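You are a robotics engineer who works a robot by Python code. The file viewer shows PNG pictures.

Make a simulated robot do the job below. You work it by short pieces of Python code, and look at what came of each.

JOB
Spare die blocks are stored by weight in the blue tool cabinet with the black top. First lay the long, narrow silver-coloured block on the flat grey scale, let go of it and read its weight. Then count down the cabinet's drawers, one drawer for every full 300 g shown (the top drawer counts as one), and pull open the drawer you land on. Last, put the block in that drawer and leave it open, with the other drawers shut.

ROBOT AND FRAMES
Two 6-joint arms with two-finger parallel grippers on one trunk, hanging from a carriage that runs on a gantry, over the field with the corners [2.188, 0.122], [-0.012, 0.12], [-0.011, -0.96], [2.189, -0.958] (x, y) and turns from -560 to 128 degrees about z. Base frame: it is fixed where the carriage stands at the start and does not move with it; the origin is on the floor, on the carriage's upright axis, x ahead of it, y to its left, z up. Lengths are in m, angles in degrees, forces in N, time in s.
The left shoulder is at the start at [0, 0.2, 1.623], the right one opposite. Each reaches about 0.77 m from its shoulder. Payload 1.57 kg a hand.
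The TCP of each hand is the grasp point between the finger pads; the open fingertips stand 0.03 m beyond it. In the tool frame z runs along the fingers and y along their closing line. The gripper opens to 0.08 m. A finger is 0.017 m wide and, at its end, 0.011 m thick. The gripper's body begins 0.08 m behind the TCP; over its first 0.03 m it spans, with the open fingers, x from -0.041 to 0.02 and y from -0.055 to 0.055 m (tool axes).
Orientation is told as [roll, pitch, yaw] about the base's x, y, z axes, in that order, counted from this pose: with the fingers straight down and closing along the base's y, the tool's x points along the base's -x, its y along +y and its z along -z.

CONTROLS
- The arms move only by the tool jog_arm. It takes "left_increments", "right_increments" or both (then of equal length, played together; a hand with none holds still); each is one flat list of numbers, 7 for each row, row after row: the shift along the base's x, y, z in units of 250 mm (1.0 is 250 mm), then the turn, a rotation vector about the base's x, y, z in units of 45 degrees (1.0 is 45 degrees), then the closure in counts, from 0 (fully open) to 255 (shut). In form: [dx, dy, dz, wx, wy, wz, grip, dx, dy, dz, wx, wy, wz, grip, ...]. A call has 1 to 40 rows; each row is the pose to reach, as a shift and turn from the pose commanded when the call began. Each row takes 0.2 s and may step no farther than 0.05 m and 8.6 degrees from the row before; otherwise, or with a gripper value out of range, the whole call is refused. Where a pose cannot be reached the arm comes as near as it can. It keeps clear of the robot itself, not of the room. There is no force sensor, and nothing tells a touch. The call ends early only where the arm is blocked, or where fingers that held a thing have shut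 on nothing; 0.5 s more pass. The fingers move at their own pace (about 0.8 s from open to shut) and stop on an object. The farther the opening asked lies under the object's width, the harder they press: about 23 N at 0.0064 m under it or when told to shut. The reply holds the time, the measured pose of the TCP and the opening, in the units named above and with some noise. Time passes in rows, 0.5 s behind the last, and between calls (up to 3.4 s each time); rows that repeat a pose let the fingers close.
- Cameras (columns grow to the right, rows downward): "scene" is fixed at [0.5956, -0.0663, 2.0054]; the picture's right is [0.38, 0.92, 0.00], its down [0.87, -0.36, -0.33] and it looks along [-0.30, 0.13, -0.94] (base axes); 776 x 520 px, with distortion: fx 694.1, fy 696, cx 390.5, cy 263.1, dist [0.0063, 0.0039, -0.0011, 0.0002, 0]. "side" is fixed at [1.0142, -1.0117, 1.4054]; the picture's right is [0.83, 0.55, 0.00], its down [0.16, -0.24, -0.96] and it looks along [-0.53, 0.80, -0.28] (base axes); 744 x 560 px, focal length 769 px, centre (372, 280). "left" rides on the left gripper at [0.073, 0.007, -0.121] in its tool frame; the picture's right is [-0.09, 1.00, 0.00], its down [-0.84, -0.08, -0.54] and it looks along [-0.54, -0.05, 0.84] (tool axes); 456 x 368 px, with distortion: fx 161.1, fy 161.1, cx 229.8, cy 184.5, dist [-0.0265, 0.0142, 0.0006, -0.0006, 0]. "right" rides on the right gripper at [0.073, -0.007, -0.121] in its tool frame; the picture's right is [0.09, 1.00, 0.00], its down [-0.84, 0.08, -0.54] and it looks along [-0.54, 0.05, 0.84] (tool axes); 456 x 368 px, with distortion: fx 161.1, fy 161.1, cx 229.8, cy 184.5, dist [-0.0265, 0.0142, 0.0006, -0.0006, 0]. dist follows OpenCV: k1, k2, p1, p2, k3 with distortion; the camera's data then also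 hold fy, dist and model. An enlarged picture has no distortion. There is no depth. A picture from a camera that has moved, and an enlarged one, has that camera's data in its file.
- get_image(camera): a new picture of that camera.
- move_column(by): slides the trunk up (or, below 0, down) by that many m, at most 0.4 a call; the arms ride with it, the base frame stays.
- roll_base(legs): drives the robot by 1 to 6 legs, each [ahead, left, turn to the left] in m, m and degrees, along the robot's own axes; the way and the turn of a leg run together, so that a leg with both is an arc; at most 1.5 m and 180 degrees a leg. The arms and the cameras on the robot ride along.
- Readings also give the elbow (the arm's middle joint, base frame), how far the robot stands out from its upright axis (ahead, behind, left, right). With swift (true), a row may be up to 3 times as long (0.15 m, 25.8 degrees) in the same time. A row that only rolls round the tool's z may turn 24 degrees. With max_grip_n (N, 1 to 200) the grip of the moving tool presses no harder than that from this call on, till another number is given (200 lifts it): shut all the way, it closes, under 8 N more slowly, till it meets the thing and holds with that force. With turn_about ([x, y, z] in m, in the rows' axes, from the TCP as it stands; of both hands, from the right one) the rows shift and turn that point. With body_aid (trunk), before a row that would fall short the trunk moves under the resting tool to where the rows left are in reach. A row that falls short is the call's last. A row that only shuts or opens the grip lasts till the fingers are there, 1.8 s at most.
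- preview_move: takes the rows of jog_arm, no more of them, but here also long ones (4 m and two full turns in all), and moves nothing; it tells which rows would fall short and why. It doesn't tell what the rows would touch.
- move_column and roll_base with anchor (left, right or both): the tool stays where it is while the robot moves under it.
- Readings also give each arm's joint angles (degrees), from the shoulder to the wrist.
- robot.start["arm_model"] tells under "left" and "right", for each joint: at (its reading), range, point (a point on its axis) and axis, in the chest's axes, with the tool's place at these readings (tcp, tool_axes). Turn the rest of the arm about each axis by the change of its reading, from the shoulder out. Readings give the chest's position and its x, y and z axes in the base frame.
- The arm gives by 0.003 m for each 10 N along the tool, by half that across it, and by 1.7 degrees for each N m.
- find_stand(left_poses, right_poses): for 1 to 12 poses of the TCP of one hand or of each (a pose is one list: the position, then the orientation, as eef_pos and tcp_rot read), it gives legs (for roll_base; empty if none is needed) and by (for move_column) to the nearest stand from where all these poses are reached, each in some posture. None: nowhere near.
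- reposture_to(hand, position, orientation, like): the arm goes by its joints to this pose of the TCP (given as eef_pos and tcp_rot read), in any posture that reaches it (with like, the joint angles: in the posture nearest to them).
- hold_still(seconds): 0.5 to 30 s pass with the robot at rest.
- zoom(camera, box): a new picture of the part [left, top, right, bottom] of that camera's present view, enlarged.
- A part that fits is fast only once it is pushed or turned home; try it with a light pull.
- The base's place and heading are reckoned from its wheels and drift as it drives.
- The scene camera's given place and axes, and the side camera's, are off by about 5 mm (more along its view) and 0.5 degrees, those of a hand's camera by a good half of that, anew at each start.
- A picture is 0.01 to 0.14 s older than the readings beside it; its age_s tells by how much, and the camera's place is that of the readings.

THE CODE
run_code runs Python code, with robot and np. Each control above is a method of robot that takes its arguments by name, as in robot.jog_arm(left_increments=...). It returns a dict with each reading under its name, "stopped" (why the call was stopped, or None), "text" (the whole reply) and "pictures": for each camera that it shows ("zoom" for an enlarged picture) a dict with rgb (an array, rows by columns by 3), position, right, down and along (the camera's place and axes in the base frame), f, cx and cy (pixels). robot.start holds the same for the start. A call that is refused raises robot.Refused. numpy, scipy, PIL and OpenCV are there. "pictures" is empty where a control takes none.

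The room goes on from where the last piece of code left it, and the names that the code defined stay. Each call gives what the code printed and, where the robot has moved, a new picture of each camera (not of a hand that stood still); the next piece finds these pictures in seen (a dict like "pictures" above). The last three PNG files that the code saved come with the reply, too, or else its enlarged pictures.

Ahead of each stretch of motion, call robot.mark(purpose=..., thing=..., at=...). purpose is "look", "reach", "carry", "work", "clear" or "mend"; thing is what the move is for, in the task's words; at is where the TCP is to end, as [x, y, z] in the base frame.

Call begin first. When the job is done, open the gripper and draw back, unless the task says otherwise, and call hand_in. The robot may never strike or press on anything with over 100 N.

Request:
begin()

```text
The code runs in /workdir/runs/start0.
time: 0.0
left_eef_pos: [0.4203, 0.1998, 0.9993]
left_tcp_rot: [0.0, -28.7, 0.0]
left_finger_gap: 0.0801
left_joint angles: [0.0, 18.4, 0.0, 40.8, 0.0, -30.6, 0.0]
left_elbow: [0.127, 0.198, 1.3467]
right_eef_pos: [0.3328, -0.0463, 1.0001]
right_tcp_rot: [0.0, 0.0, 0.0]
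right_finger_gap: 0.0801
right_joint angles: [-24.7, 33.0, 0.0, 22.0, 0.0, -55.0, 24.7]
right_elbow: [0.1732, -0.121, 1.3881]
trunk travel left (down, up): [-0.623, 0.013]
robot x, y, heading: [-0.0027, 0.0013, -0.2]
stands out: [0.442, 0.094, 0.263, 0.283]
chest position: [-0.0004, 0.0004, 1.6224]
chest axes: [[1.0, 0.0, 0.0], [0.0, 1.0, 0.0], [0.0, 0.0, 1.0]]
at 0 s; pictures: scene, right, left, side
```

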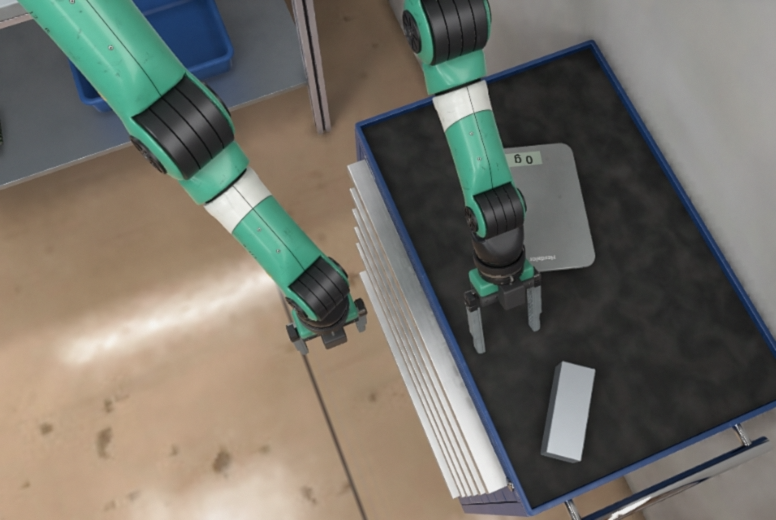

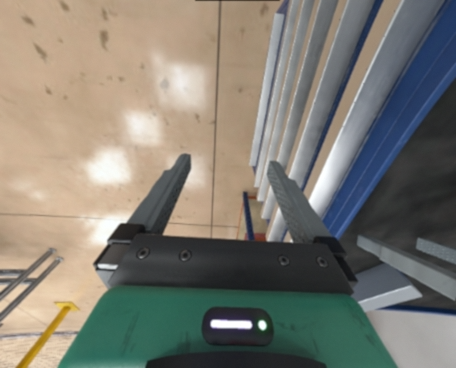

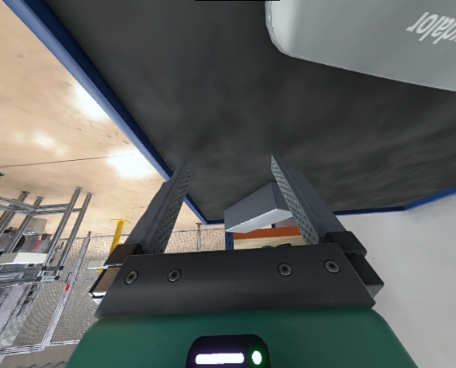

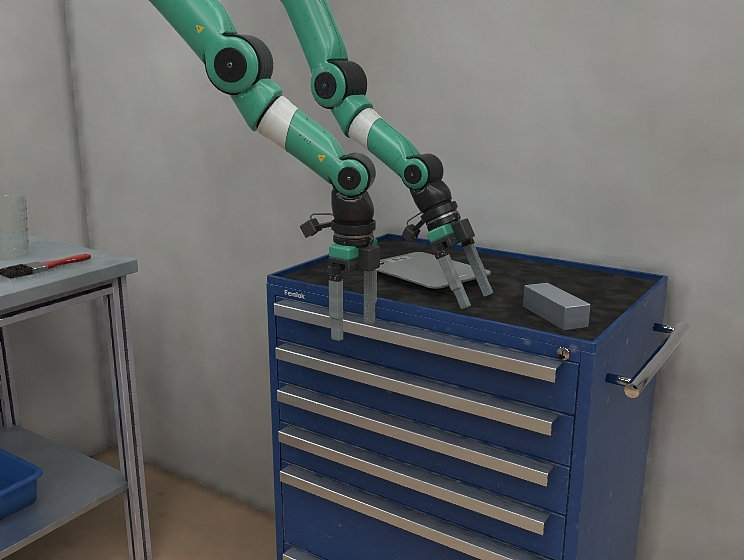

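```python
import json
print(robot.start.keys())
print(robot.start['text'])
print(json.dumps(robot.start['arm_model'],default=str))
for k,v in robot.start['pictures'].items():
    print(k,{a:b for a,b in v.items() if a!='rgb'})
z1=robot.zoom(camera='side',box=[250,200,700,560])
z2=robot.zoom(camera='side',box=[490,260,630,365])
z3=robot.zoom(camera='scene',box=[490,340,670,490])
for z in (z1,z2,z3):
    p=z['pictures']['zoom'];print(p['rgb'].shape,{a:b for a,b in p.items() if a!='rgb'})
```

```text
dict_keys(['stopped', 'text', 'time', 'left_eef_pos', 'left_tcp_rot', 'left_finger_gap', 'left_joint angles', 'left_elbow', 'right_eef_pos', 'right_tcp_rot', 'right_finger_gap', 'right_joint angles', 'right_elbow', 'trunk travel left (down, up)', 'robot x, y, heading', 'stands out', 'chest position', 'chest axes', 'pictures', 'arm_model'])
time: 0.0
left_eef_pos: [0.4203, 0.1998, 0.9993]
left_tcp_rot: [0.0, -28.7, 0.0]
left_finger_gap: 0.0801
left_joint angles: [0.0, 18.4, 0.0, 40.8, 0.0, -30.6, 0.0]
left_elbow: [0.127, 0.198, 1.3467]
right_eef_pos: [0.3328, -0.0463, 1.0001]
right_tcp_rot: [0.0, 0.0, 0.0]
right_finger_gap: 0.0801
right_joint angles: [-24.7, 33.0, 0.0, 22.0, 0.0, -55.0, 24.7]
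right_elbow: [0.1732, -0.121, 1.3881]
trunk travel left (down, up): [-0.623, 0.013]
robot x, y, heading: [-0.0027, 0.0013, -0.2]
stands out: [0.442, 0.094, 0.263, 0.283]
chest position: [-0.0004, 0.0004, 1.6224]
chest axes: [[1.0, 0.0, 0.0], [0.0, 1.0, 0.0], [0.0, 0.0, 1.0]]
{"left": {"at": [0.0, 18.39, 0.0, 40.82, 0.03, -30.57, -0.04], "range": [[-107.0, 107.0], [-66.0, 124.0], [0.0, 0.0], [2.0, 147.0], [-164.0, 164.0], [-55.0, 115.0], [-172.0, 172.0]], "point": [[0.0, 0.1996, 0.0952], [0.0, 0.1996, 0.0], [0.0287, 0.1996, -0.0862], [0.1273, 0.1996, -0.2769], [0.1748, 0.1996, -0.3441], [0.3122, 0.1996, -0.4259], [0.3457, 0.1996, -0.4873]], "axis": [[0.0, 0.0, 1.0], [0.0, -1.0, 0.0], [0.0, 0.0, 0.0], [0.0, -1.0, 0.0], [-0.8591, 0.0, 0.5118], [0.0003, -1.0, 0.0004], [-0.4795, 0.0002, 0.8776]], "slides": [false, false, false, false, false, false, false], "tcp": [0.42, 0.1995, -0.6233], "tool_axes": [[-0.8776, 0.0002, -0.4795], [0.0003, 1.0, -0.0001], [0.4795, -0.0002, -0.8776]]}, "right": {"at": [-24.65, 32.96, 0.0, 22.04, 0.0, -55.0, 24.65], "range": [[-107.0, 107.0], [-66.0, 124.0], [0.0, 0.0], [2.0, 147.0], [-164.0, 164.0], [-55.0, 115.0], [-172.0, 172.0]], "point": [[0.0, -0.1996, 0.0952], [0.0, -0.1996, 0.0], [0.0449, -0.1789, -0.0762], [0.1753, -0.1191, -0.2359], [0.2139, -0.1014, -0.3065], [0.3329, -0.0468, -0.3982], [0.3329, -0.0468, -0.4682]], "axis": [[0.0, 0.0, -1.0], [0.4171, -0.9088, 0.0], [0.0, 0.0, 0.0], [0.4171, -0.9088, 0.0], [0.7445, 0.3417, -0.5735], [0.4172, -0.9088, 0.0], [0.0, 0.0, -1.0]], "slides": [false, false, false, false, false, false, false], "tcp": [0.3329, -0.0468, -0.6232], "tool_axes": [[-1.0, -0.0001, 0.0], [-0.0001, 1.0, 0.0], [0.0, 0.0, -1.0]]}}
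scene {'position': array([ 0.5956, -0.0663,  2.0054]), 'right': array([0.3822, 0.9241, 0.    ]), 'down': array([ 0.873 , -0.3611, -0.3278]), 'along': array([-0.3029,  0.1253, -0.9447]), 'f': 694.1, 'cx': 390.5, 'cy': 263.1, 'fy': 696.0, 'dist': array([ 0.0063,  0.0039, -0.0011,  0.0002,  0.    ]), 'model': 'radial', 'age_s': 0.105}
right {'position': array([ 0.2603, -0.0544,  1.1211]), 'right': array([-9.360e-02,  9.956e-01, -5.000e-04]), 'down': array([0.8363, 0.0789, 0.5426]), 'along': array([ 0.5403,  0.0502, -0.84  ]), 'f': 161.1, 'cx': 229.8, 'cy': 184.5, 'fy': 161.1, 'dist': array([-0.0265,  0.0142,  0.0006, -0.0006,  0.    ]), 'model': 'radial', 'age_s': 0.109}
left {'position': array([0.2968, 0.2066, 1.0702]), 'right': array([0.0812, 0.9957, 0.0449]), 'down': array([ 0.4742, -0.0782,  0.877 ]), 'along': array([ 0.8767, -0.0499, -0.4785]), 'f': 161.1, 'cx': 229.8, 'cy': 184.5, 'fy': 161.1, 'dist': array([-0.0265,  0.0142,  0.0006, -0.0006,  0.    ]), 'model': 'radial', 'age_s': 0.079}
side {'position': array([ 1.0142, -1.0117,  1.4054]), 'right': array([0.833 , 0.5533, 0.    ]), 'down': array([ 0.1577, -0.2374, -0.9585]), 'along': array([-0.5303,  0.7985, -0.285 ]), 'f': 769.3, 'cx': 372.0, 'cy': 280.0, 'age_s': 0.09}
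(560, 744, 3) {'position': array([ 1.0142, -1.0117,  1.4054]), 'right': array([0.833 , 0.5533, 0.    ]), 'down': array([ 0.1577, -0.2374, -0.9585]), 'along': array([-0.5303,  0.7985, -0.285 ]), 'f': 1196.7, 'cx': 211.8, 'cy': 124.4, 'age_s': 0.09}
(560, 744, 3) {'position': array([ 1.0142, -1.0117,  1.4054]), 'right': array([0.833 , 0.5533, 0.    ]), 'down': array([ 0.1577, -0.2374, -0.9585]), 'along': array([-0.5303,  0.7985, -0.285 ]), 'f': 4088.2, 'cx': -627.1, 'cy': 107.3, 'age_s': 0.09}
(519, 776, 3) {'position': array([ 0.5956, -0.0663,  2.0054]), 'right': array([0.3822, 0.9241, 0.    ]), 'down': array([ 0.873 , -0.3611, -0.3278]), 'along': array([-0.3029,  0.1253, -0.9447]), 'f': 2409.9, 'cx': -269.2, 'cy': -266.5, 'age_s': 0.105}
at 0 s; pictures: 002_zoom.png, 003_zoom.png, 004_zoom.png
```

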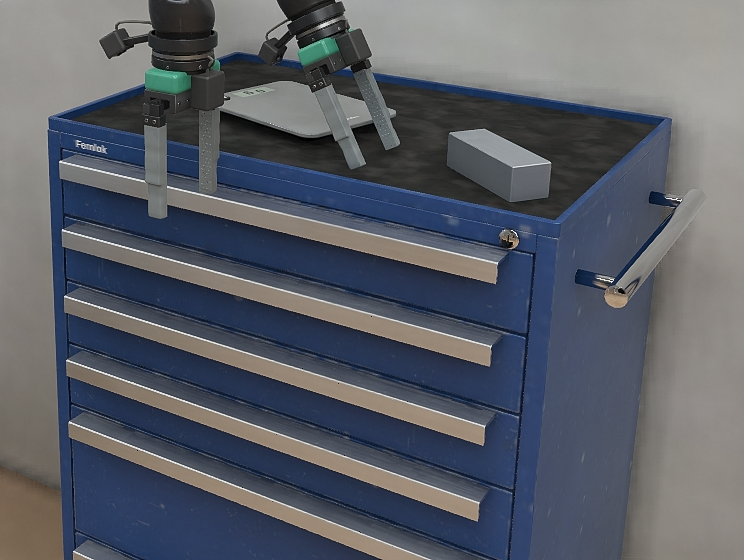

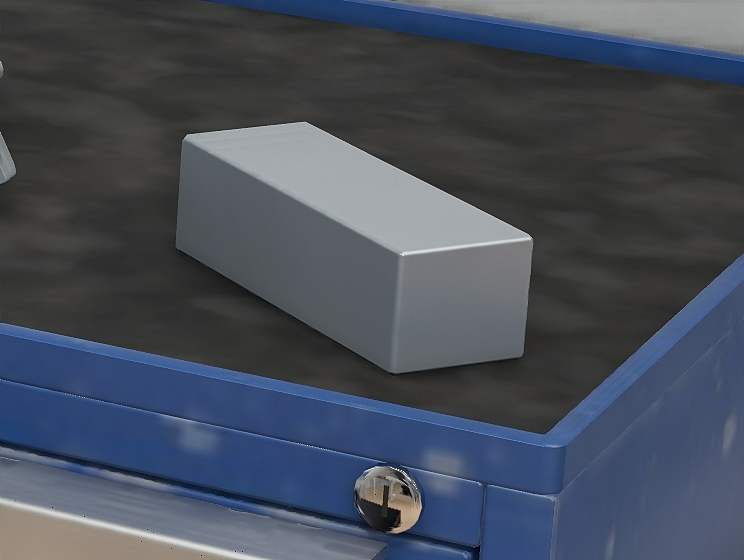

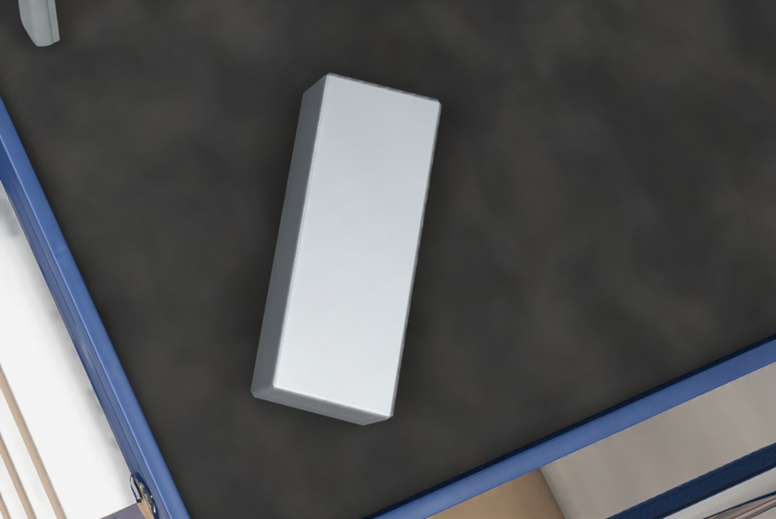

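```python
import cv2
from PIL import Image
from scipy.spatial.transform import Rotation as R
np.set_printoptions(precision=4,suppress=True)
def ray(p,u,v):
    fy=p.get('fy',p['f'])
    if p.get('dist') is not None:
        K=np.array([[p['f'],0,p['cx']],[0,fy,p['cy']],[0,0,1.]])
        x,y=cv2.undistortPoints(np.array([[[u,v]]],float),K,np.array(p['dist'],float))[0,0]
    else: x,y=(u-p['cx'])/p['f'],(v-p['cy'])/fy
    d=np.array(p['right'])*x+np.array(p['down'])*y+np.array(p['along'])
    return np.array(p['position']),d/np.linalg.norm(d)
def tri(*obs):
    A=np.zeros((3,3));b=np.zeros(3);rs=[ray(*o) for o in obs]
    for o,d in rs:
        M=np.eye(3)-np.outer(d,d);A+=M;b+=M@o
    X=np.linalg.solve(A,b)
    return X,[round(float(np.linalg.norm(np.cross(X-o,d))),4) for o,d in rs]
def onplane(p,u,v,val,ax=2):
    o,d=ray(p,u,v);return o+d*(val-o[ax])/d[ax]
def proj(p,X):
    q=np.array(X)-p['position'];x,y,z=q@p['right'],q@p['down'],q@p['along'];x/=z;y/=z
    if p.get('dist') is not None:
        k1,k2,p1,p2,k3=p['dist'];r2=x*x+y*y;s=1+k1*r2+k2*r2*r2+k3*r2**3
        x,y=x*s+2*p1*x*y+p2*(r2+2*x*x),y*s+p1*(r2+2*y*y)+2*p2*x*y
    return np.array([p['f']*x+p['cx'],p.get('fy',p['f'])*y+p['cy']])
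def Z(cam,box): return robot.zoom(camera=cam,box=box)['pictures']['zoom']
Z1,Z2,Z3=[z['pictures']['zoom'] for z in (z1,z2,z3)]
S0=robot.start['pictures']
for n,a,b in [('A',(185,136),(328,73)),('B',(306,122),(441,100)),('C',(533,237),(393,418)),('D',(401,254),(273,386)),('Db',(394,374),(251,396)),('Ab',(176,247),(303,95)),('Cb',(524,357),(364,425))]:
    print(n,tri((Z2,*a),(Z3,*b)))
for n,a,b in [('FL',(267,276),(356,124)),('BL',(388,234),(593,41)),('FR',(595,343),(528,514))]:
    print(n,tri((S0['side'],*a),(S0['scene'],*b)))
Z4=Z('scene',[450,130,660,280])
Z5=Z('side',[365,225,505,330])
Z6=Z('side',[490,335,630,440])
```

```text
A (array([0.5104, 0.2414, 1.0021]), [0.0011, 0.0011])
B (array([0.5385, 0.2798, 1.002 ]), [0.0009, 0.0009])
C (array([0.6443, 0.2013, 1.0017]), [0.0002, 0.0002])
D (array([0.6151, 0.1626, 1.0016]), [0.0007, 0.0007])
Db (array([0.6161, 0.1612, 0.9627]), [0.0008, 0.0008])
Ab (array([0.5111, 0.2386, 0.9634]), [0.0007, 0.0007])
Cb (array([0.6446, 0.1996, 0.9624]), [0.0008, 0.0008])
FL (array([0.0125, 0.1123, 0.9709]), [0.0007, 0.0007])
BL (array([0.0178, 0.5604, 0.9711]), [0.0, 0.0])
FR (array([0.683 , 0.1077, 0.9717]), [0.0024, 0.0024])
at 0 s; pictures: 005_zoom.png, 006_zoom.png, 007_zoom.png
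```

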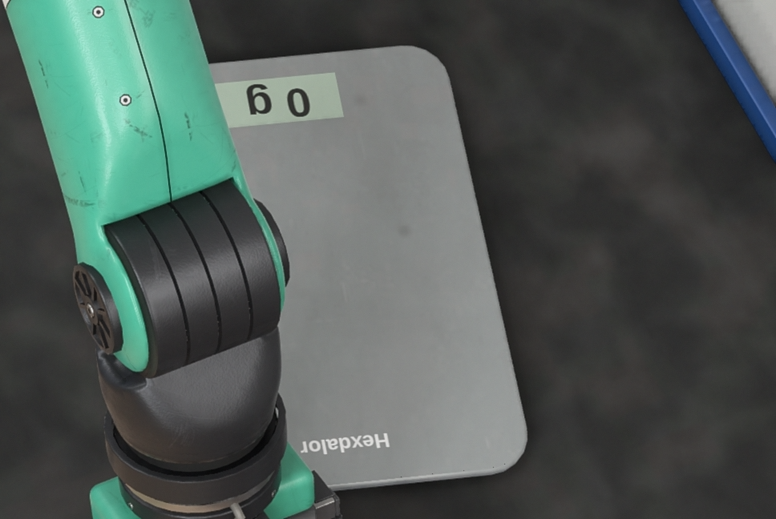

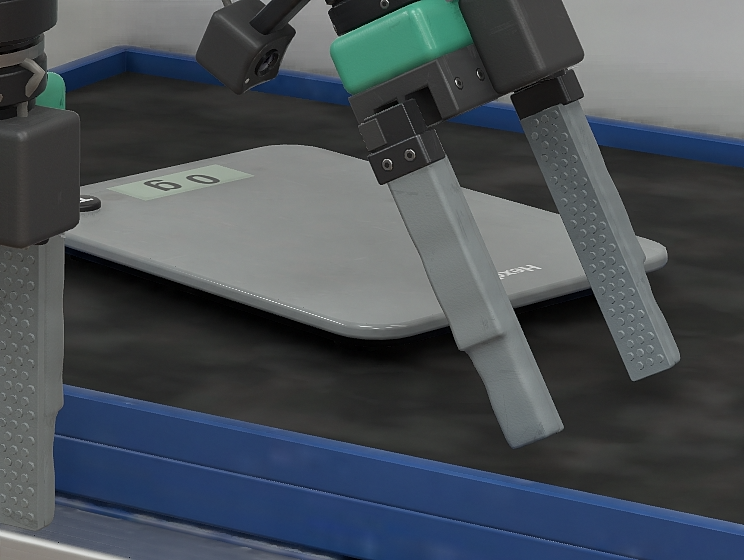

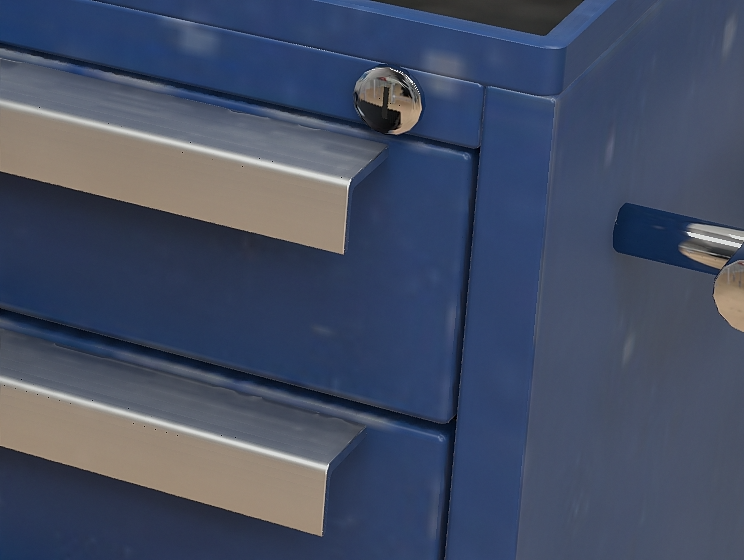

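```python
print('disp1',tri((Z4,335,72),(Z5,216,165)))
print('disp2',tri((Z4,343,117),(Z5,254,175)))
print('H',tri((Z4,389,433),(Z5,528,264)))
Z7=Z('scene',[420,433,550,520])
Z8=Z('scene',[300,110,450,290])
Z9=Z('side',[255,265,395,370])
```

```text
disp1 (array([0.181 , 0.3732, 0.9801]), [0.001, 0.001])
disp2 (array([0.2039, 0.3655, 0.9809]), [0.0006, 0.0006])
H (array([0.3539, 0.3138, 0.98  ]), [0.0004, 0.0004])
at 0 s; pictures: 008_zoom.png, 009_zoom.png, 010_zoom.png
```

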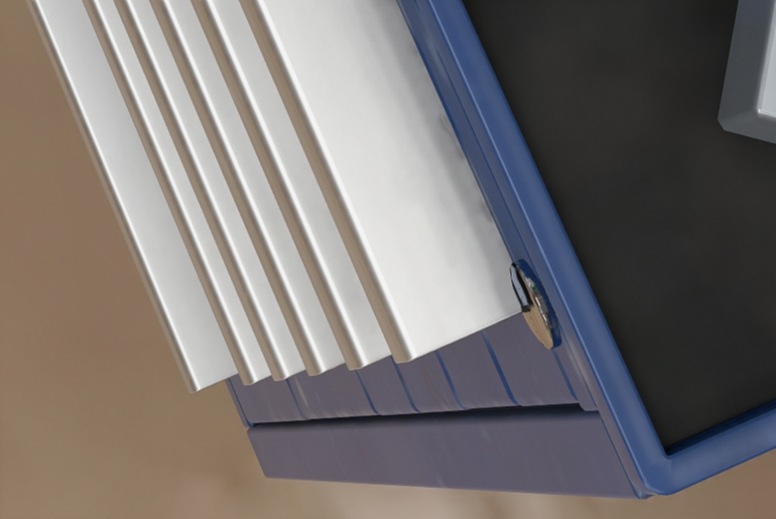

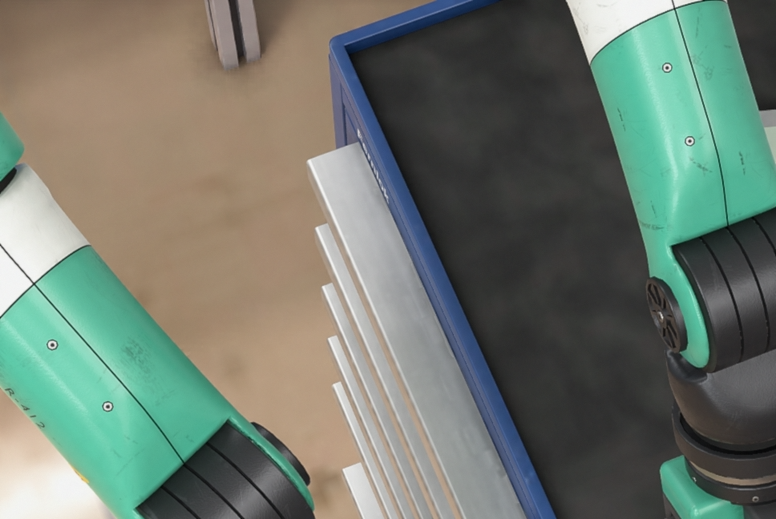

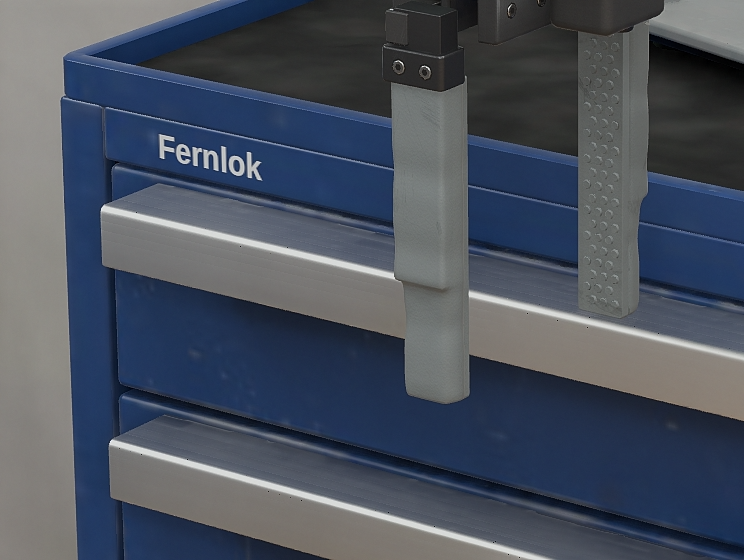

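```python
print('h1 R front top',tri((Z7,408,360),(Z6,349,183)))
print('h1 R back top',tri((Z7,521,312),(Z6,388,147)))
print('h2 R front top',tri((Z7,358,368),(Z6,327,467)))
print('h1 L front top',tri((Z8,308,160),(Z9,102,206)))
print('h1 L back top',tri((Z8,358,142),(Z9,156,184)))
print('h2 L front top',tri((Z8,316,227),(Z9,110,440)))
print('FL',tri((Z8,331,40),(Z9,65,57)))
print('FR',tri((Z7,660,492),(Z6,564,47)))
# rail right ends in Z1
for n,a,b in [(1,(498,264),(408,360)),(2,(492,346),(358,368)),(3,(486,426),(316,374)),(4,(479,502),(281,379))]:
    print(n,tri((Z1,*a),(Z7,*b)))
for n,a,b in [(1,(60,162),(308,160)),(2,(62,230),(316,227)),(3,(65,296),(323,286)),(4,(67,360),(329,338)),(5,(69,422),(334,384)),(6,(74,552),(344,470))]:
    print(n,tri((Z1,*a),(Z8,*b)))
for uv in [(349,183),(345,253),(327,467),(322,535)]: print(uv,onplane(Z6,*uv,0.072,1))
for uv in [(388,147),(478,150),(454,420),(365,429),(486,87),(556,97)]: print(uv,onplane(Z6,*uv,0.108,1))
for uv in [(213,63),(410,45),(449,78),(527,440),(495,474),(340,490)]: print('scale',uv,onplane(Z4,*uv,0.980))
for uv in [(66,236),(340,322),(385,327),(445,312),(665,252),(290,145),(88,202)]: print('scale side',uv,onplane(Z5,*uv,0.980))
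Z10=Z('side',[520,350,580,395])
Z11=Z('side',[490,440,650,560])
Z12=Z('right',[228,0,456,240])
```

```text
h1 R front top (array([0.6371, 0.073 , 0.9293]), [0.0009, 0.0009])
h1 R back top (array([0.6376, 0.1035, 0.9302]), [0.001, 0.001])
h2 R front top (array([0.6373, 0.0716, 0.8378]), [0.0009, 0.0009])
h1 L front top (array([0.0601, 0.0759, 0.9312]), [0.0012, 0.0012])
h1 L back top (array([0.0599, 0.1077, 0.931 ]), [0.0008, 0.0008])
h2 L front top (array([0.0601, 0.0755, 0.8387]), [0.0011, 0.0011])
FL (array([0.0133, 0.1113, 0.9724]), [0.0013, 0.0013])
FR (array([0.6853, 0.11  , 0.9703]), [0.0013, 0.0013])
1 (array([0.6374, 0.0732, 0.9285]), [0.0011, 0.0011])
2 (array([0.6377, 0.0717, 0.8383]), [0.0013, 0.0013])
3 (array([0.6379, 0.0707, 0.7464]), [0.0014, 0.0014])
4 (array([0.6374, 0.0697, 0.6553]), [0.0007, 0.0007])
1 (array([0.0599, 0.0763, 0.9299]), [0.0016, 0.0016])
2 (array([0.0599, 0.0756, 0.8381]), [0.0012, 0.0012])
3 (array([0.0609, 0.0752, 0.7462]), [0.0014, 0.0014])
4 (array([0.0612, 0.0744, 0.654 ]), [0.0011, 0.0011])
5 (array([0.0614, 0.0734, 0.5619]), [0.001, 0.001])
6 (array([0.0632, 0.0717, 0.3592]), [0.0008, 0.0008])
(349, 183) [0.6385 0.072  0.9299]
(345, 253) [0.6388 0.072  0.9077]
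(327, 467) [0.6381 0.072  0.8378]
(322, 535) [0.6381 0.072  0.8152]
(388, 147) [0.6372 0.108  0.9285]
(478, 150) [0.6645 0.108  0.9339]
(454, 420) [0.664  0.108  0.8455]
(365, 429) [0.6367 0.108  0.835 ]
(486, 87) [0.6653 0.108  0.9541]
(556, 97) [0.6861 0.108  0.9556]
scale (213, 63) [0.1534 0.3212 0.98  ]
scale (410, 45) [0.1807 0.4125 0.98  ]
scale (449, 78) [0.2037 0.4216 0.98  ]
scale (527, 440) [0.3803 0.3696 0.98  ]
scale (495, 474) [0.3892 0.3487 0.98  ]
scale (340, 490) [0.3693 0.2809 0.98  ]
scale side (66, 236) [0.1892 0.2504 0.98  ]
scale side (340, 322) [0.3325 0.21   0.98  ]
scale side (385, 327) [0.3488 0.2135 0.98  ]
scale side (445, 312) [0.3579 0.2416 0.98  ]
scale side (665, 252) [0.39   0.3571 0.98  ]
scale side (290, 145) [0.1905 0.4186 0.98  ]
scale side (88, 202) [0.1694 0.2966 0.98  ]
at 0 s; pictures: 011_zoom.png, 012_zoom.png, 013_zoom.png
```

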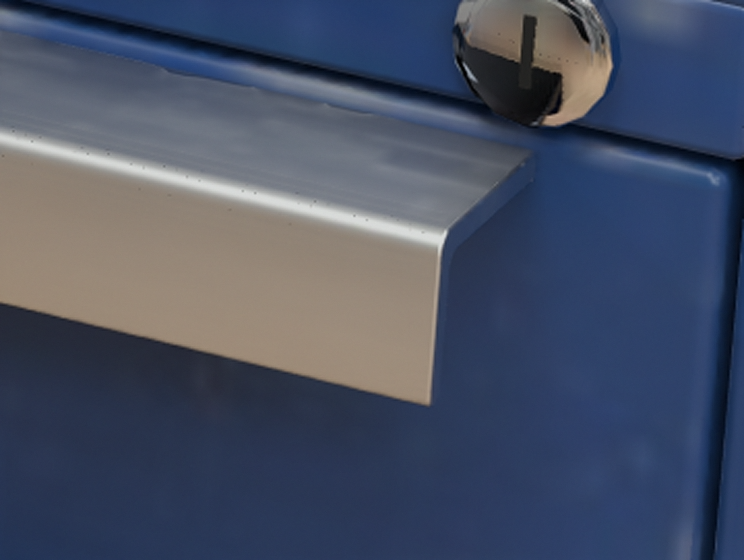

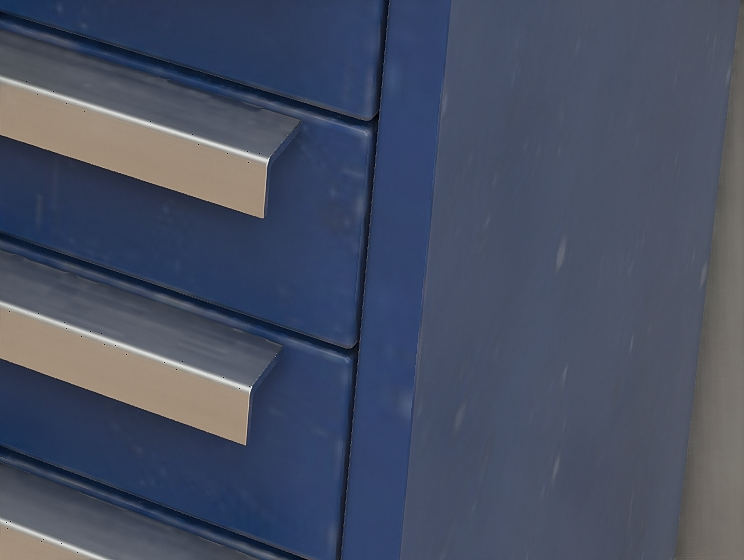

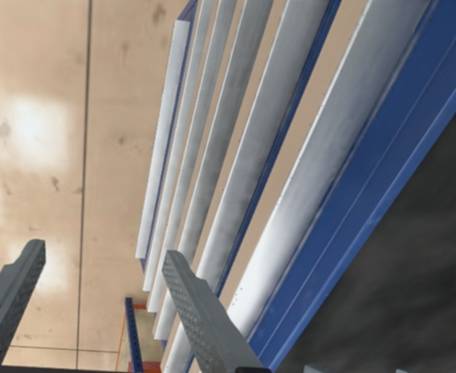

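```python
R0=np.diag([-1.,1,-1])
def Rtool(rpy): return R.from_euler('xyz',rpy,degrees=True).as_matrix()@R0
def rpy_of(M): return R.from_matrix(M@R0.T).as_euler('xyz',degrees=True)
def tips(pos,rpy,gap):
    M=Rtool(rpy);out=[]
    for s in (-1,1):
        out.append([np.array(pos)+M@np.array([x,s*(gap/2+y),0.03]) for x,y in [(-.0085,0),(.0085,0),(.0085,.011),(-.0085,.011)]])
    return out
def overlay(p,polys,name):
    im=np.ascontiguousarray(p['rgb'].copy())
    for P in polys:
        pts=np.array([proj(p,X) for X in P])
        cv2.polylines(im,[np.round(pts*16).astype(np.int32)],True,(255,0,0),1,cv2.LINE_AA,4)
    Image.fromarray(im).save(name)
st=robot.start
T=tips(st['left_eef_pos'],st['left_tcp_rot'],.08)+tips(st['right_eef_pos'],st['right_tcp_rot'],.08)
Za=Z('scene',[440,280,570,367]);Zb=Z('scene',[265,285,395,372])
overlay(Za,T,'a.png');overlay(Z5,T,'b.png');overlay(Z9,T,'c.png')
```

```text
at 0 s; pictures: a.png, b.png, c.png
```

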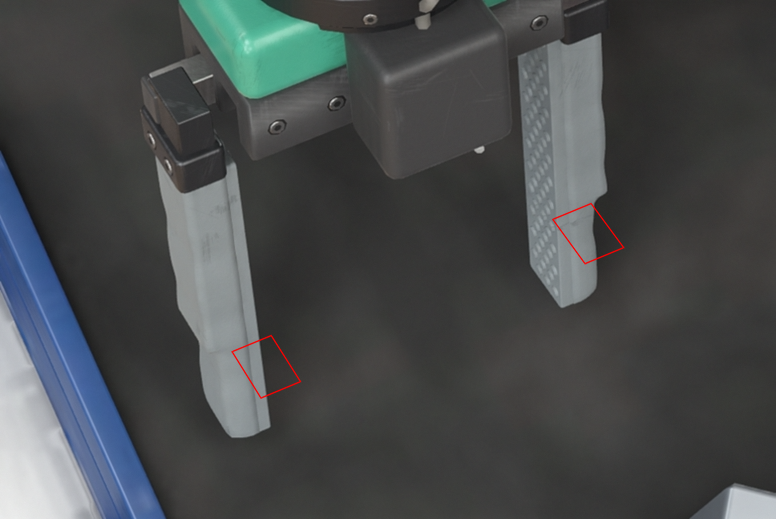

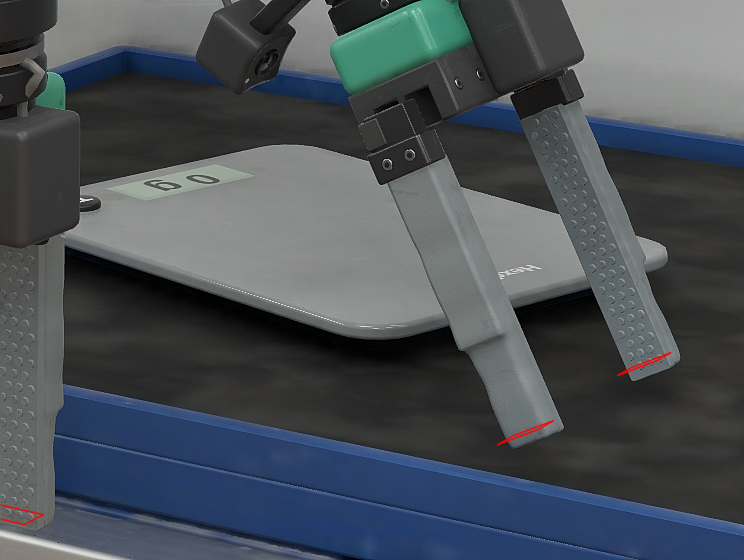

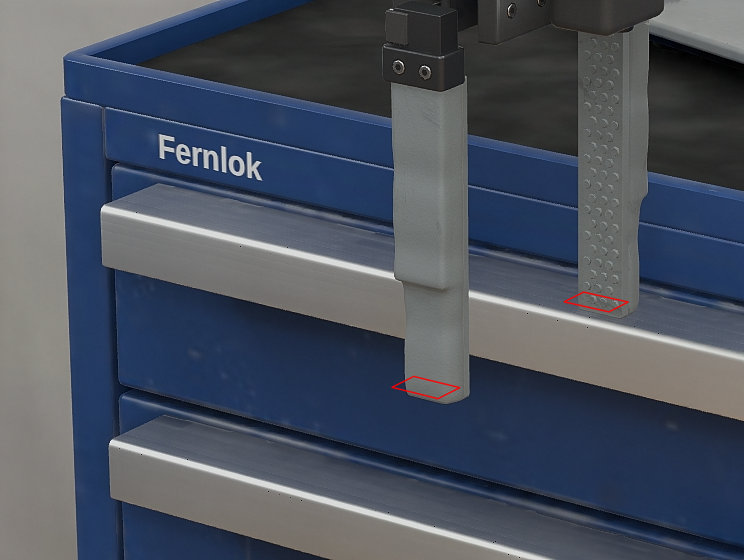

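```python
overlay(Zb,T,'a.png')
Zc=Z('left',[205,160,305,240])
Zd=Z('side',[440,265,510,318])
Image.fromarray(Zc['rgb']).resize((912,730)).save('b.png'); print(Zc['rgb'].shape)
overlay(Zd,T,'c.png')
```

```text
(373, 456, 3)
at 0 s; pictures: a.png, b.png, c.png
```

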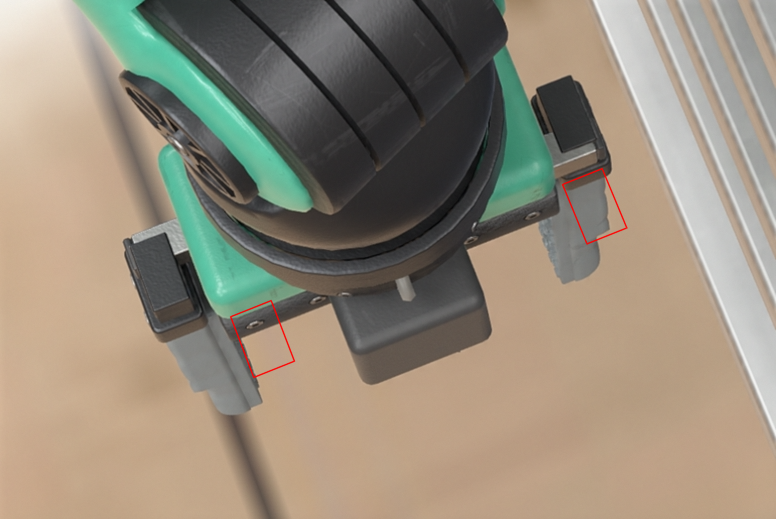

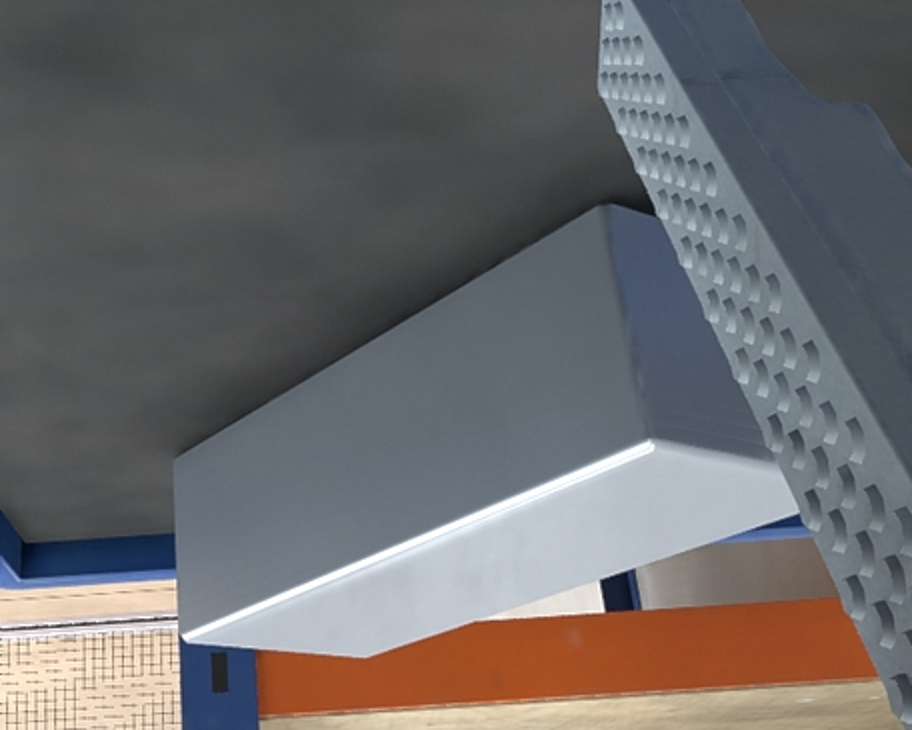

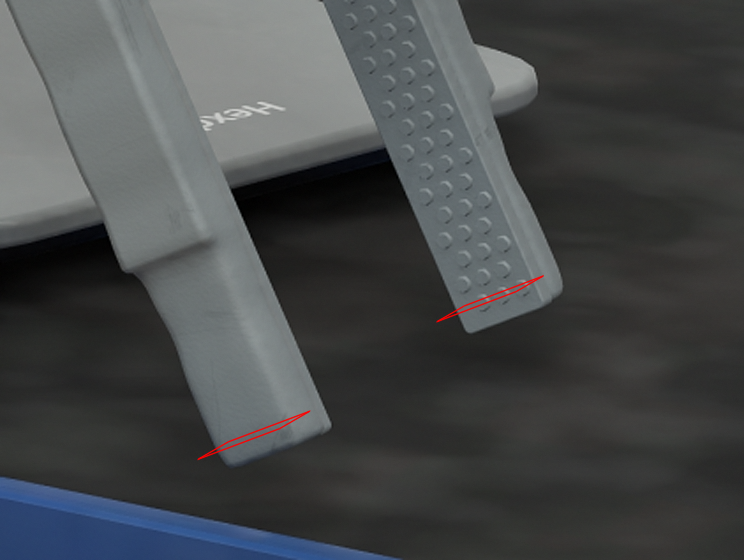

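```python
from scipy.optimize import least_squares
def corr(p,c):
    q=dict(p);M=R.from_rotvec(c[3:]).as_matrix()
    q['position']=p['position']+c[:3]
    for k in('right','down','along'):q[k]=M@p[k]
    return q
def tp(h,x,y,z=0.03): return np.array(st[h+'_eef_pos'])+Rtool(st[h+'_tcp_rot'])@np.array([x,y,z])
known=[(0,Za,(270,428),tp('left',-.008,-.04)),(0,Za,(561,307),tp('left',-.008,.04)),(0,Za,(530,264),tp('left',.008,.04)),
(0,Zb,(262,403),tp('right',-.008,-.04)),(0,Zb,(561,284),tp('right',-.008,.04)),
(1,Zd,(331,428),tp('left',-.008,-.04)),(1,Zd,(545,305),tp('left',-.008,.04)),(1,Zd,(467,334),tp('left',.008,.04)),
(1,Z9,(579,311),tp('right',.008,.04)),(1,Z9,(624,318),tp('right',-.008,.04)),(1,Z9,(469,397),tp('right',-.008,-.04))]
pairs={'A':((Z3,328,73),(Z2,185,136)),'B':((Z3,441,100),(Z2,306,122)),'C':((Z3,393,418),(Z2,533,237)),'D':((Z3,273,386),(Z2,401,254)),
'Db':((Z3,251,396),(Z2,394,374)),'Ab':((Z3,303,95),(Z2,176,247)),'Cb':((Z3,364,425),(Z2,524,357)),
'd1':((Z4,335,72),(Z5,216,165)),'d2':((Z4,343,117),(Z5,254,175)),'H':((Z4,389,433),(Z5,528,264)),
'R1':((Z7,408,360),(Z6,349,183)),'R1b':((Z7,521,312),(Z6,388,147)),'R2':((Z7,358,368),(Z6,327,467)),'R3':((Z7,316,374),(Z11,268,161)),'R4':((Z7,281,379),(Z11,250,389)),
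'L1':((Z8,308,160),(Z9,102,206)),'L1b':((Z8,358,142),(Z9,156,184)),'L2':((Z8,316,227),(Z9,110,440)),'L3':((Z8,323,286),(Z1,65,296)),'L4':((Z8,329,338),(Z1,67,360)),'L5':((Z8,334,384),(Z1,69,422)),'L6':((Z8,344,470),(Z1,74,552)),
'FL':((Z8,331,40),(Z9,65,57)),'FR':((Z7,660,492),(Z6,564,47)),'BL':((S0['scene'],593,41),(Z1,237,53))}
def pts(c): return {k:tri((corr(a[0],c[:6]),*a[1:]),(corr(b[0],c[6:]),*b[1:]))[0] for k,(a,b) in pairs.items()}
def res(c):
    r=list(c[:3]/.005)+list(c[3:6]/.008)+list(c[6:9]/.005)+list(c[9:]/.008)
    for i,p,uv,X in known:
        q=corr(p,c[6*i:6*i+6]);r+=list((proj(q,X)-uv)/q['f']/0.0007)
    P=pts(c)
    for k,(a,b) in pairs.items():
        q=corr(a[0],c[:6]);r+=list((proj(q,P[k])-a[1:])/q['f']/0.0005)
    L=np.array([P['L%d'%i] for i in range(1,7)]);r+=list(((L-L.mean(0))[:,:2]/.001).ravel())
    L=np.array([P['R%d'%i] for i in range(1,5)]);r+=list(((L-L.mean(0))[:,:2]/.001).ravel())
    r+=[(P['L%d'%i][2]-P['R%d'%i][2])/.001 for i in range(1,5)]
    r+=[(P['FL'][2]-P['BL'][2])/.0015]
    return np.array(r)
sol=least_squares(res,np.zeros(12),x_scale=0.005);CC=sol.x;print(CC,sol.cost,res(CC)[12:34])
P=pts(CC)
for k,v in P.items():print(k,v)
for k,uv in [('A',(653,443)),('Ab',(605,203)),('D',(184,640)),('Db',(174,461)),('C',(368,658))]:
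    print(k,proj(Zc,P[k])*[2,730/373],uv)
SC=lambda p:corr(p,CC[:6]); SI=lambda p:corr(p,CC[6:])
```

```text
[-0.0044  0.0038 -0.0007  0.007   0.003   0.0024 -0.0075  0.0018  0.0009
  0.0011 -0.002   0.    ] 11.76978396749819 [ 1.1873 -0.784  -0.7904  0.4537 -0.4958  0.7586  0.8826 -0.6872 -0.7735
  0.0571  0.9162 -0.0083 -0.4875  0.455   0.0327  0.3017 -0.2679 -0.5775
 -1.205   0.3593  0.8855 -0.6313]
A [0.501  0.2527 1.0005]
B [0.5292 0.2914 1.0006]
C [0.6356 0.2127 1.0004]
D [0.6064 0.1738 1.0001]
Db [0.6073 0.1727 0.9608]
Ab [0.5017 0.2503 0.9615]
Cb [0.6359 0.2113 0.9606]
d1 [0.1692 0.3855 0.9778]
d2 [0.1923 0.3778 0.9786]
H [0.3435 0.3256 0.978 ]
R1 [0.6284 0.0845 0.9268]
R1b [0.6289 0.1152 0.9278]
R2 [0.6284 0.0839 0.8341]
R3 [0.6284 0.0837 0.7408]
R4 [0.6282 0.0837 0.648 ]
L1 [0.0483 0.0861 0.9278]
L1b [0.048  0.1181 0.9276]
L2 [0.0479 0.0864 0.8344]
L3 [0.0482 0.0868 0.7409]
L4 [0.048  0.0868 0.6475]
L5 [0.0478 0.0866 0.5541]
L6 [0.0485 0.0866 0.3481]
FL [0.0012 0.1214 0.9694]
FR [0.6768 0.1214 0.9685]
BL [0.0038 0.5753 0.968 ]
A [637.195 444.469] (653, 443)
Ab [576.07  216.067] (605, 203)
D [174.215  635.0824] (184, 640)
Db [165.0062 462.0747] (174, 461)
C [359.6582 653.7838] (368, 658)
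at 0 s; pictures: none, as the robot has not moved
```

```python
AM=st['arm_model']
def fk(h,q,full=False):
    m=AM[h];Rm=np.eye(3);t=np.zeros(3);J=[];ax=[]
    for i in range(7):
        p=np.array(m['point'][i]);a=np.array(m['axis'][i])
        J.append(Rm@p+t);ax.append(Rm@a)
        Q=R.from_rotvec(a*np.radians(q[i]-m['at'][i])).as_matrix()
        t=t+Rm@(p-Q@p);Rm=Rm@Q
    pos=Rm@np.array(m['tcp'])+t;M=Rm@np.array(m['tool_axes']).T
    return (pos,M,np.array(J),np.array(ax)) if full else (pos,M)
def ik(h,pos,M,q0,it=40):
    q=np.array(q0,float)
    for _ in range(it):
        p,N,J,ax=fk(h,q,True)
        e=np.r_[pos-p,0.2*R.from_matrix(M@N.T).as_rotvec()]
        if np.linalg.norm(e)<2e-5:break
        Jm=np.vstack([np.cross(ax,p-J).T,0.2*ax.T])
        dq=Jm.T@np.linalg.solve(Jm@Jm.T+1e-5*np.eye(6),e)
        dq*=min(1,0.3/np.abs(dq).max());q+=np.degrees(dq);q[3]=max(q[3],15)
    return q,np.linalg.norm(e)
def margin(h,q):
    r=np.array(AM[h]['range']).copy();r[3,0]=22;m=np.minimum(q-r[:,0],r[:,1]-q);m[2]=999;return m.min()
def ikw(h,pos,M,stand,q0):
    x,y,hd,z=stand;B=R.from_euler('z',hd,degrees=True).as_matrix()
    return ik(h,B.T@(np.array(pos)-[x,y,z]),B.T@M,q0)
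print(fk('left',st['left_joint angles']),Rtool(st['left_tcp_rot']))
out=[]
for tilt in (29,35,40):
  for bx in (0.08,0.11,0.14,0.17):
    for by in (0,0.05,0.1):
      for cz in (1.622,1.57):
        s=(bx,by,0,cz);q0=st['left_joint angles']
        m=[]
        for z in (0.995,1.05):
            q,e=ikw('left',[0.563,0.2365,z],Rtool([0,-tilt,-36.8]),s,q0);m.append(margin('left',q) if e<1e-3 else -99)
        if min(m)<0: continue
        for yaw in (-16,0,20):
            mm=[]
            for z in (1.012,1.07):
                q,e=ikw('left',[0.27,0.323,z],Rtool([0,-tilt,yaw]),s,q0);mm.append(margin('left',q) if e<1e-3 else -99)
            out.append((min(m+mm),tilt,s,yaw,np.round(m+mm,1)))
out.sort(key=lambda a:-a[0])
for o in out[:30]:print(o)
print(robot.find_stand(left_poses=[[0.563,0.2365,0.995,0,-35,-36.8],[0.563,0.2365,1.05,0,-35,-36.8],[0.27,0.323,1.012,0,-35,-16],[0.27,0.323,1.06,0,-35,-16]])['text'])
```

```text
(array([ 0.4199,  0.1996, -0.6234]), array([[-0.8779, -0.    ,  0.4789],
       [-0.    ,  1.    ,  0.0001],
       [-0.4789,  0.    , -0.8779]])) [[-0.8771  0.      0.4802]
 [ 0.      1.      0.    ]
 [-0.4802  0.     -0.8771]]
(np.float64(2.914661525264961), 40, (0.17, 0.05, 0, 1.622), 20, array([ 7.4,  2.9, 19.7, 13.9]))
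(np.float64(-2.8527614117885847), 40, (0.11, 0.1, 0, 1.57), 0, array([15.5,  0.5,  5.6, -2.9]))
(np.float64(-10.293207664112956), 40, (0.11, 0.1, 0, 1.57), 20, array([ 15.5,   0.5,  -1.8, -10.3]))
(np.float64(-26.494018462010885), 35, (0.17, 0.05, 0, 1.622), 20, array([ 13.7,   0. , -18.9, -26.5]))
(np.float64(-26.780733470204638), 40, (0.11, 0.1, 0, 1.57), -16, array([ 15.5,   0.5, -17.6, -26.8]))
(np.float64(-33.83119293129671), 35, (0.17, 0.05, 0, 1.622), 0, array([ 13.7,   0. , -23. , -33.8]))
(np.float64(-39.890105215832236), 40, (0.17, 0.05, 0, 1.622), 0, array([  7.4,   2.9, -28.8, -39.9]))
(np.float64(-40.04698450069591), 35, (0.17, 0.05, 0, 1.622), -16, array([ 13.7,   0. , -28.5, -40. ]))
(np.float64(-40.19570341397278), 35, (0.17, 0.1, 0, 1.622), -16, array([ 17.6,   4.3, -29. , -40.2]))
(np.float64(-42.12399919755006), 35, (0.17, 0.1, 0, 1.622), 0, array([ 17.6,   4.3, -34. , -42.1]))
(np.float64(-44.40157853134218), 40, (0.17, 0.05, 0, 1.622), -16, array([  7.4,   2.9, -32.7, -44.4]))
(np.float64(-45.30470240419801), 35, (0.17, 0.1, 0, 1.622), 20, array([ 17.6,   4.3, -33.7, -45.3]))
(np.float64(-46.6112004365869), 40, (0.17, 0.1, 0, 1.622), -16, array([ 13.6,   8.3, -34.9, -46.6]))
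(np.float64(-49.232416982872564), 40, (0.17, 0.1, 0, 1.622), 0, array([ 13.6,   8.3,  22.3, -49.2]))
(np.float64(-51.22216970391351), 40, (0.17, 0.1, 0, 1.622), 20, array([ 13.6,   8.3, -39. , -51.2]))
legs: None
by: None
at 0 s; pictures: scene, side
```

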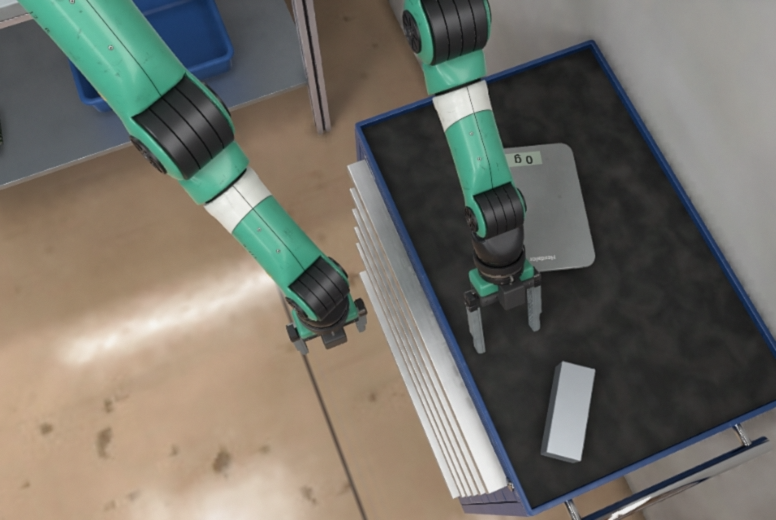

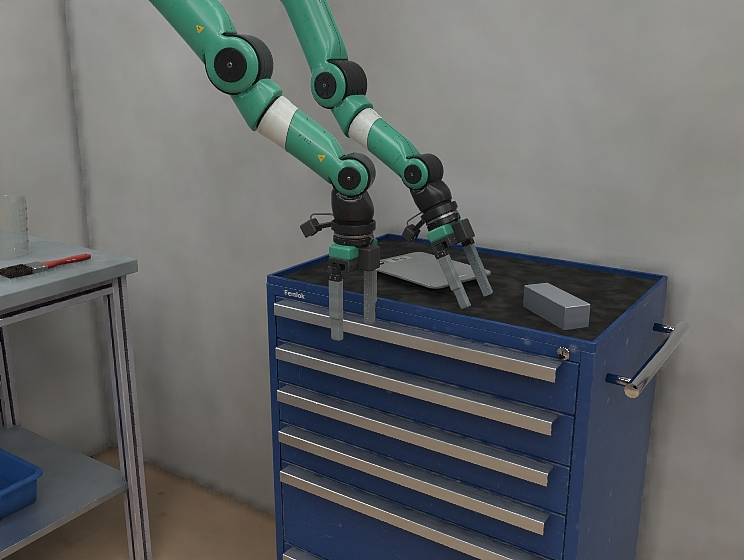

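```python
q0=st['left_joint angles']
for s in [(0.13,0.1,-15,1.622),(0.11,0.1,-15,1.622),(0.10,0.11,-20,1.622),(0.17,0.06,0,1.622),(0.12,0.11,-20,1.622)]:
  for tilt in (35,40):
    M=Rtool([0,-tilt,-36.8]);g=np.array([0.563,0.2365,0.995])
    print(s,tilt)
    for p in (g-0.07*M[:,2],g,g+[0,0,.05]):
        q,e=ikw('left',p,M,s,q0);print('   ',q.round(0),round(e,4))
for s in [(0,0.05,0,1.622),(0,0.0,0,1.622),(0,0.08,-5,1.622)]:
  for yaw in (-16,0):
    M=Rtool([0,-38,yaw]);g=np.array([0.27,0.323,1.012]);print(s,yaw)
    for p in (g-0.07*M[:,2],g,g+[0,0,.035],g+[0,0,.06]):
        q,e=ikw('left',p,M,s,q0);print('   ',q.round(0),round(e,4))
```

```text
(0.13, 0.1, -15, 1.622) 35
    [ 25.  -1.   0.  79.  30. -56. -59.] 0.0
    [ 19.  13.   0.  45.  39. -36. -69.] 0.0
    [ 19.   5.   0.  69.  29. -51. -55.] 0.0
(0.13, 0.1, -15, 1.622) 40
    [ 29.  -3.   0.  77.  39. -53. -69.] 0.0
    [ 22.  12.   0.  41.  52. -34. -83.] 0.0
    [ 22.   4.   0.  68.  37. -47. -63.] 0.0
(0.11, 0.1, -15, 1.622) 35
    [ 25.   3.   0.  75.  30. -56. -59.] 0.0
    [ 19.  19.   0.  34.  43. -33. -74.] 0.0
    [ 19.  10.   0.  64.  30. -49. -56.] 0.0
(0.11, 0.1, -15, 1.622) 40
    [ 28.   1.   0.  72.  39. -52. -68.] 0.0
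    [ 21.  20.   0.  29.  59. -31. -90.] 0.0
    [ 21.   8.   0.  62.  38. -46. -64.] 0.0
(0.1, 0.11, -20, 1.622) 35
    [ 29.   1.   0.  76.  30. -55. -58.] 0.0
    [ 23.  17.   0.  39.  41. -34. -70.] 0.0
    [ 23.   8.   0.  66.  29. -49. -54.] 0.0
(0.1, 0.11, -20, 1.622) 40
    [ 32.  -0.   0.  74.  38. -52. -67.] 0.0
    [ 25.  17.   0.  34.  56. -31. -86.] 0.0
    [ 25.   7.   0.  64.  37. -46. -62.] 0.0
(0.17, 0.06, 0, 1.622) 35
    [ 17.   3.   0.  75.  33. -59. -66.] 0.0
    [ 11.  17.   0.  37.  44. -38. -79.] 0.0
    [ 11.   9.   0.  65.  32. -53. -62.] 0.0
(0.17, 0.06, 0, 1.622) 40
    [ 21.   2.   0.  72.  40. -57. -75.] 0.0
    [ 13.  18.   0.  31.  57. -36. -94.] 0.0
    [ 13.   8.   0.  63.  40. -50. -70.] 0.0
(0.12, 0.11, -20, 1.622) 35
    [ 30.  -3.   0.  81.  30. -56. -58.] 0.0
    [ 23.  11.   0.  48.  38. -37. -67.] 0.0
    [ 23.   4.   0.  71.  29. -51. -54.] 0.0
(0.12, 0.11, -20, 1.622) 40
    [ 33.  -4.   0.  78.  38. -53. -68.] 0.0
    [ 26.  10.   0.  44.  51. -34. -81.] 0.0
    [ 26.   2.   0.  70.  37. -47. -62.] 0.0
(0, 0.05, 0, 1.622) -16
    [ 52. -19.   0.  97.  38. -67. -80.] 0.0
    [ 39. -11.   0.  76.  42. -50. -79.] 0.0
    [ 39. -14.   0.  88.  37. -57. -71.] 0.0
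    [ 39. -16.   0.  96.  35. -61. -67.] 0.0
(0, 0.05, 0, 1.622) 0
    [ 40. -26.   0. 102.  31. -49. -55.] 0.0
    [ 29. -15.   0.  80.  32. -34. -51.] 0.0
    [ 29. -19.   0.  92.  27. -42. -44.] 0.0
    [ 29. -20.   0.  99.  24. -47. -41.] 0.0
(0, 0.0, 0, 1.622) -16
    [ 61. -11.   0.  91.  39. -74. -86.] 0.0
    [ 50.  -4.   0.  69.  43. -56. -87.] 0.0
    [ 50.  -8.   0.  83.  39. -63. -80.] 0.0
    [ 50.  -9.   0.  91.  37. -68. -76.] 0.0
(0, 0.0, 0, 1.622) 0
    [ 54. -20.   0.  98.  36. -59. -68.] 0.0
    [ 43. -10.   0.  75.  39. -43. -67.] 0.0
    [ 43. -13.   0.  88.  33. -50. -60.] 0.0
    [ 43. -15.   0.  96.  31. -55. -55.] 0.0
(0, 0.08, -5, 1.622) -16
    [ 55. -25.   0. 101.  39. -65. -80.] 0.0
    [ 40. -16.   0.  80.  41. -46. -75.] 0.0
    [ 40. -20.   0.  92.  37. -53. -68.] 0.0
    [ 40. -21.   0. 100.  34. -58. -64.] 0.0
(0, 0.08, -5, 1.622) 0
    [ 37. -32.   0. 104.  29. -43. -48.] 0.0
    [ 26. -20.   0.  83.  27. -30. -41.] 0.0
    [ 26. -23.   0.  95.  22. -37. -34.] 0.0
    [ 26. -25.   0. 103.  19. -43. -31.] 0.0
at 0 s; pictures: none, as the robot has not moved
```

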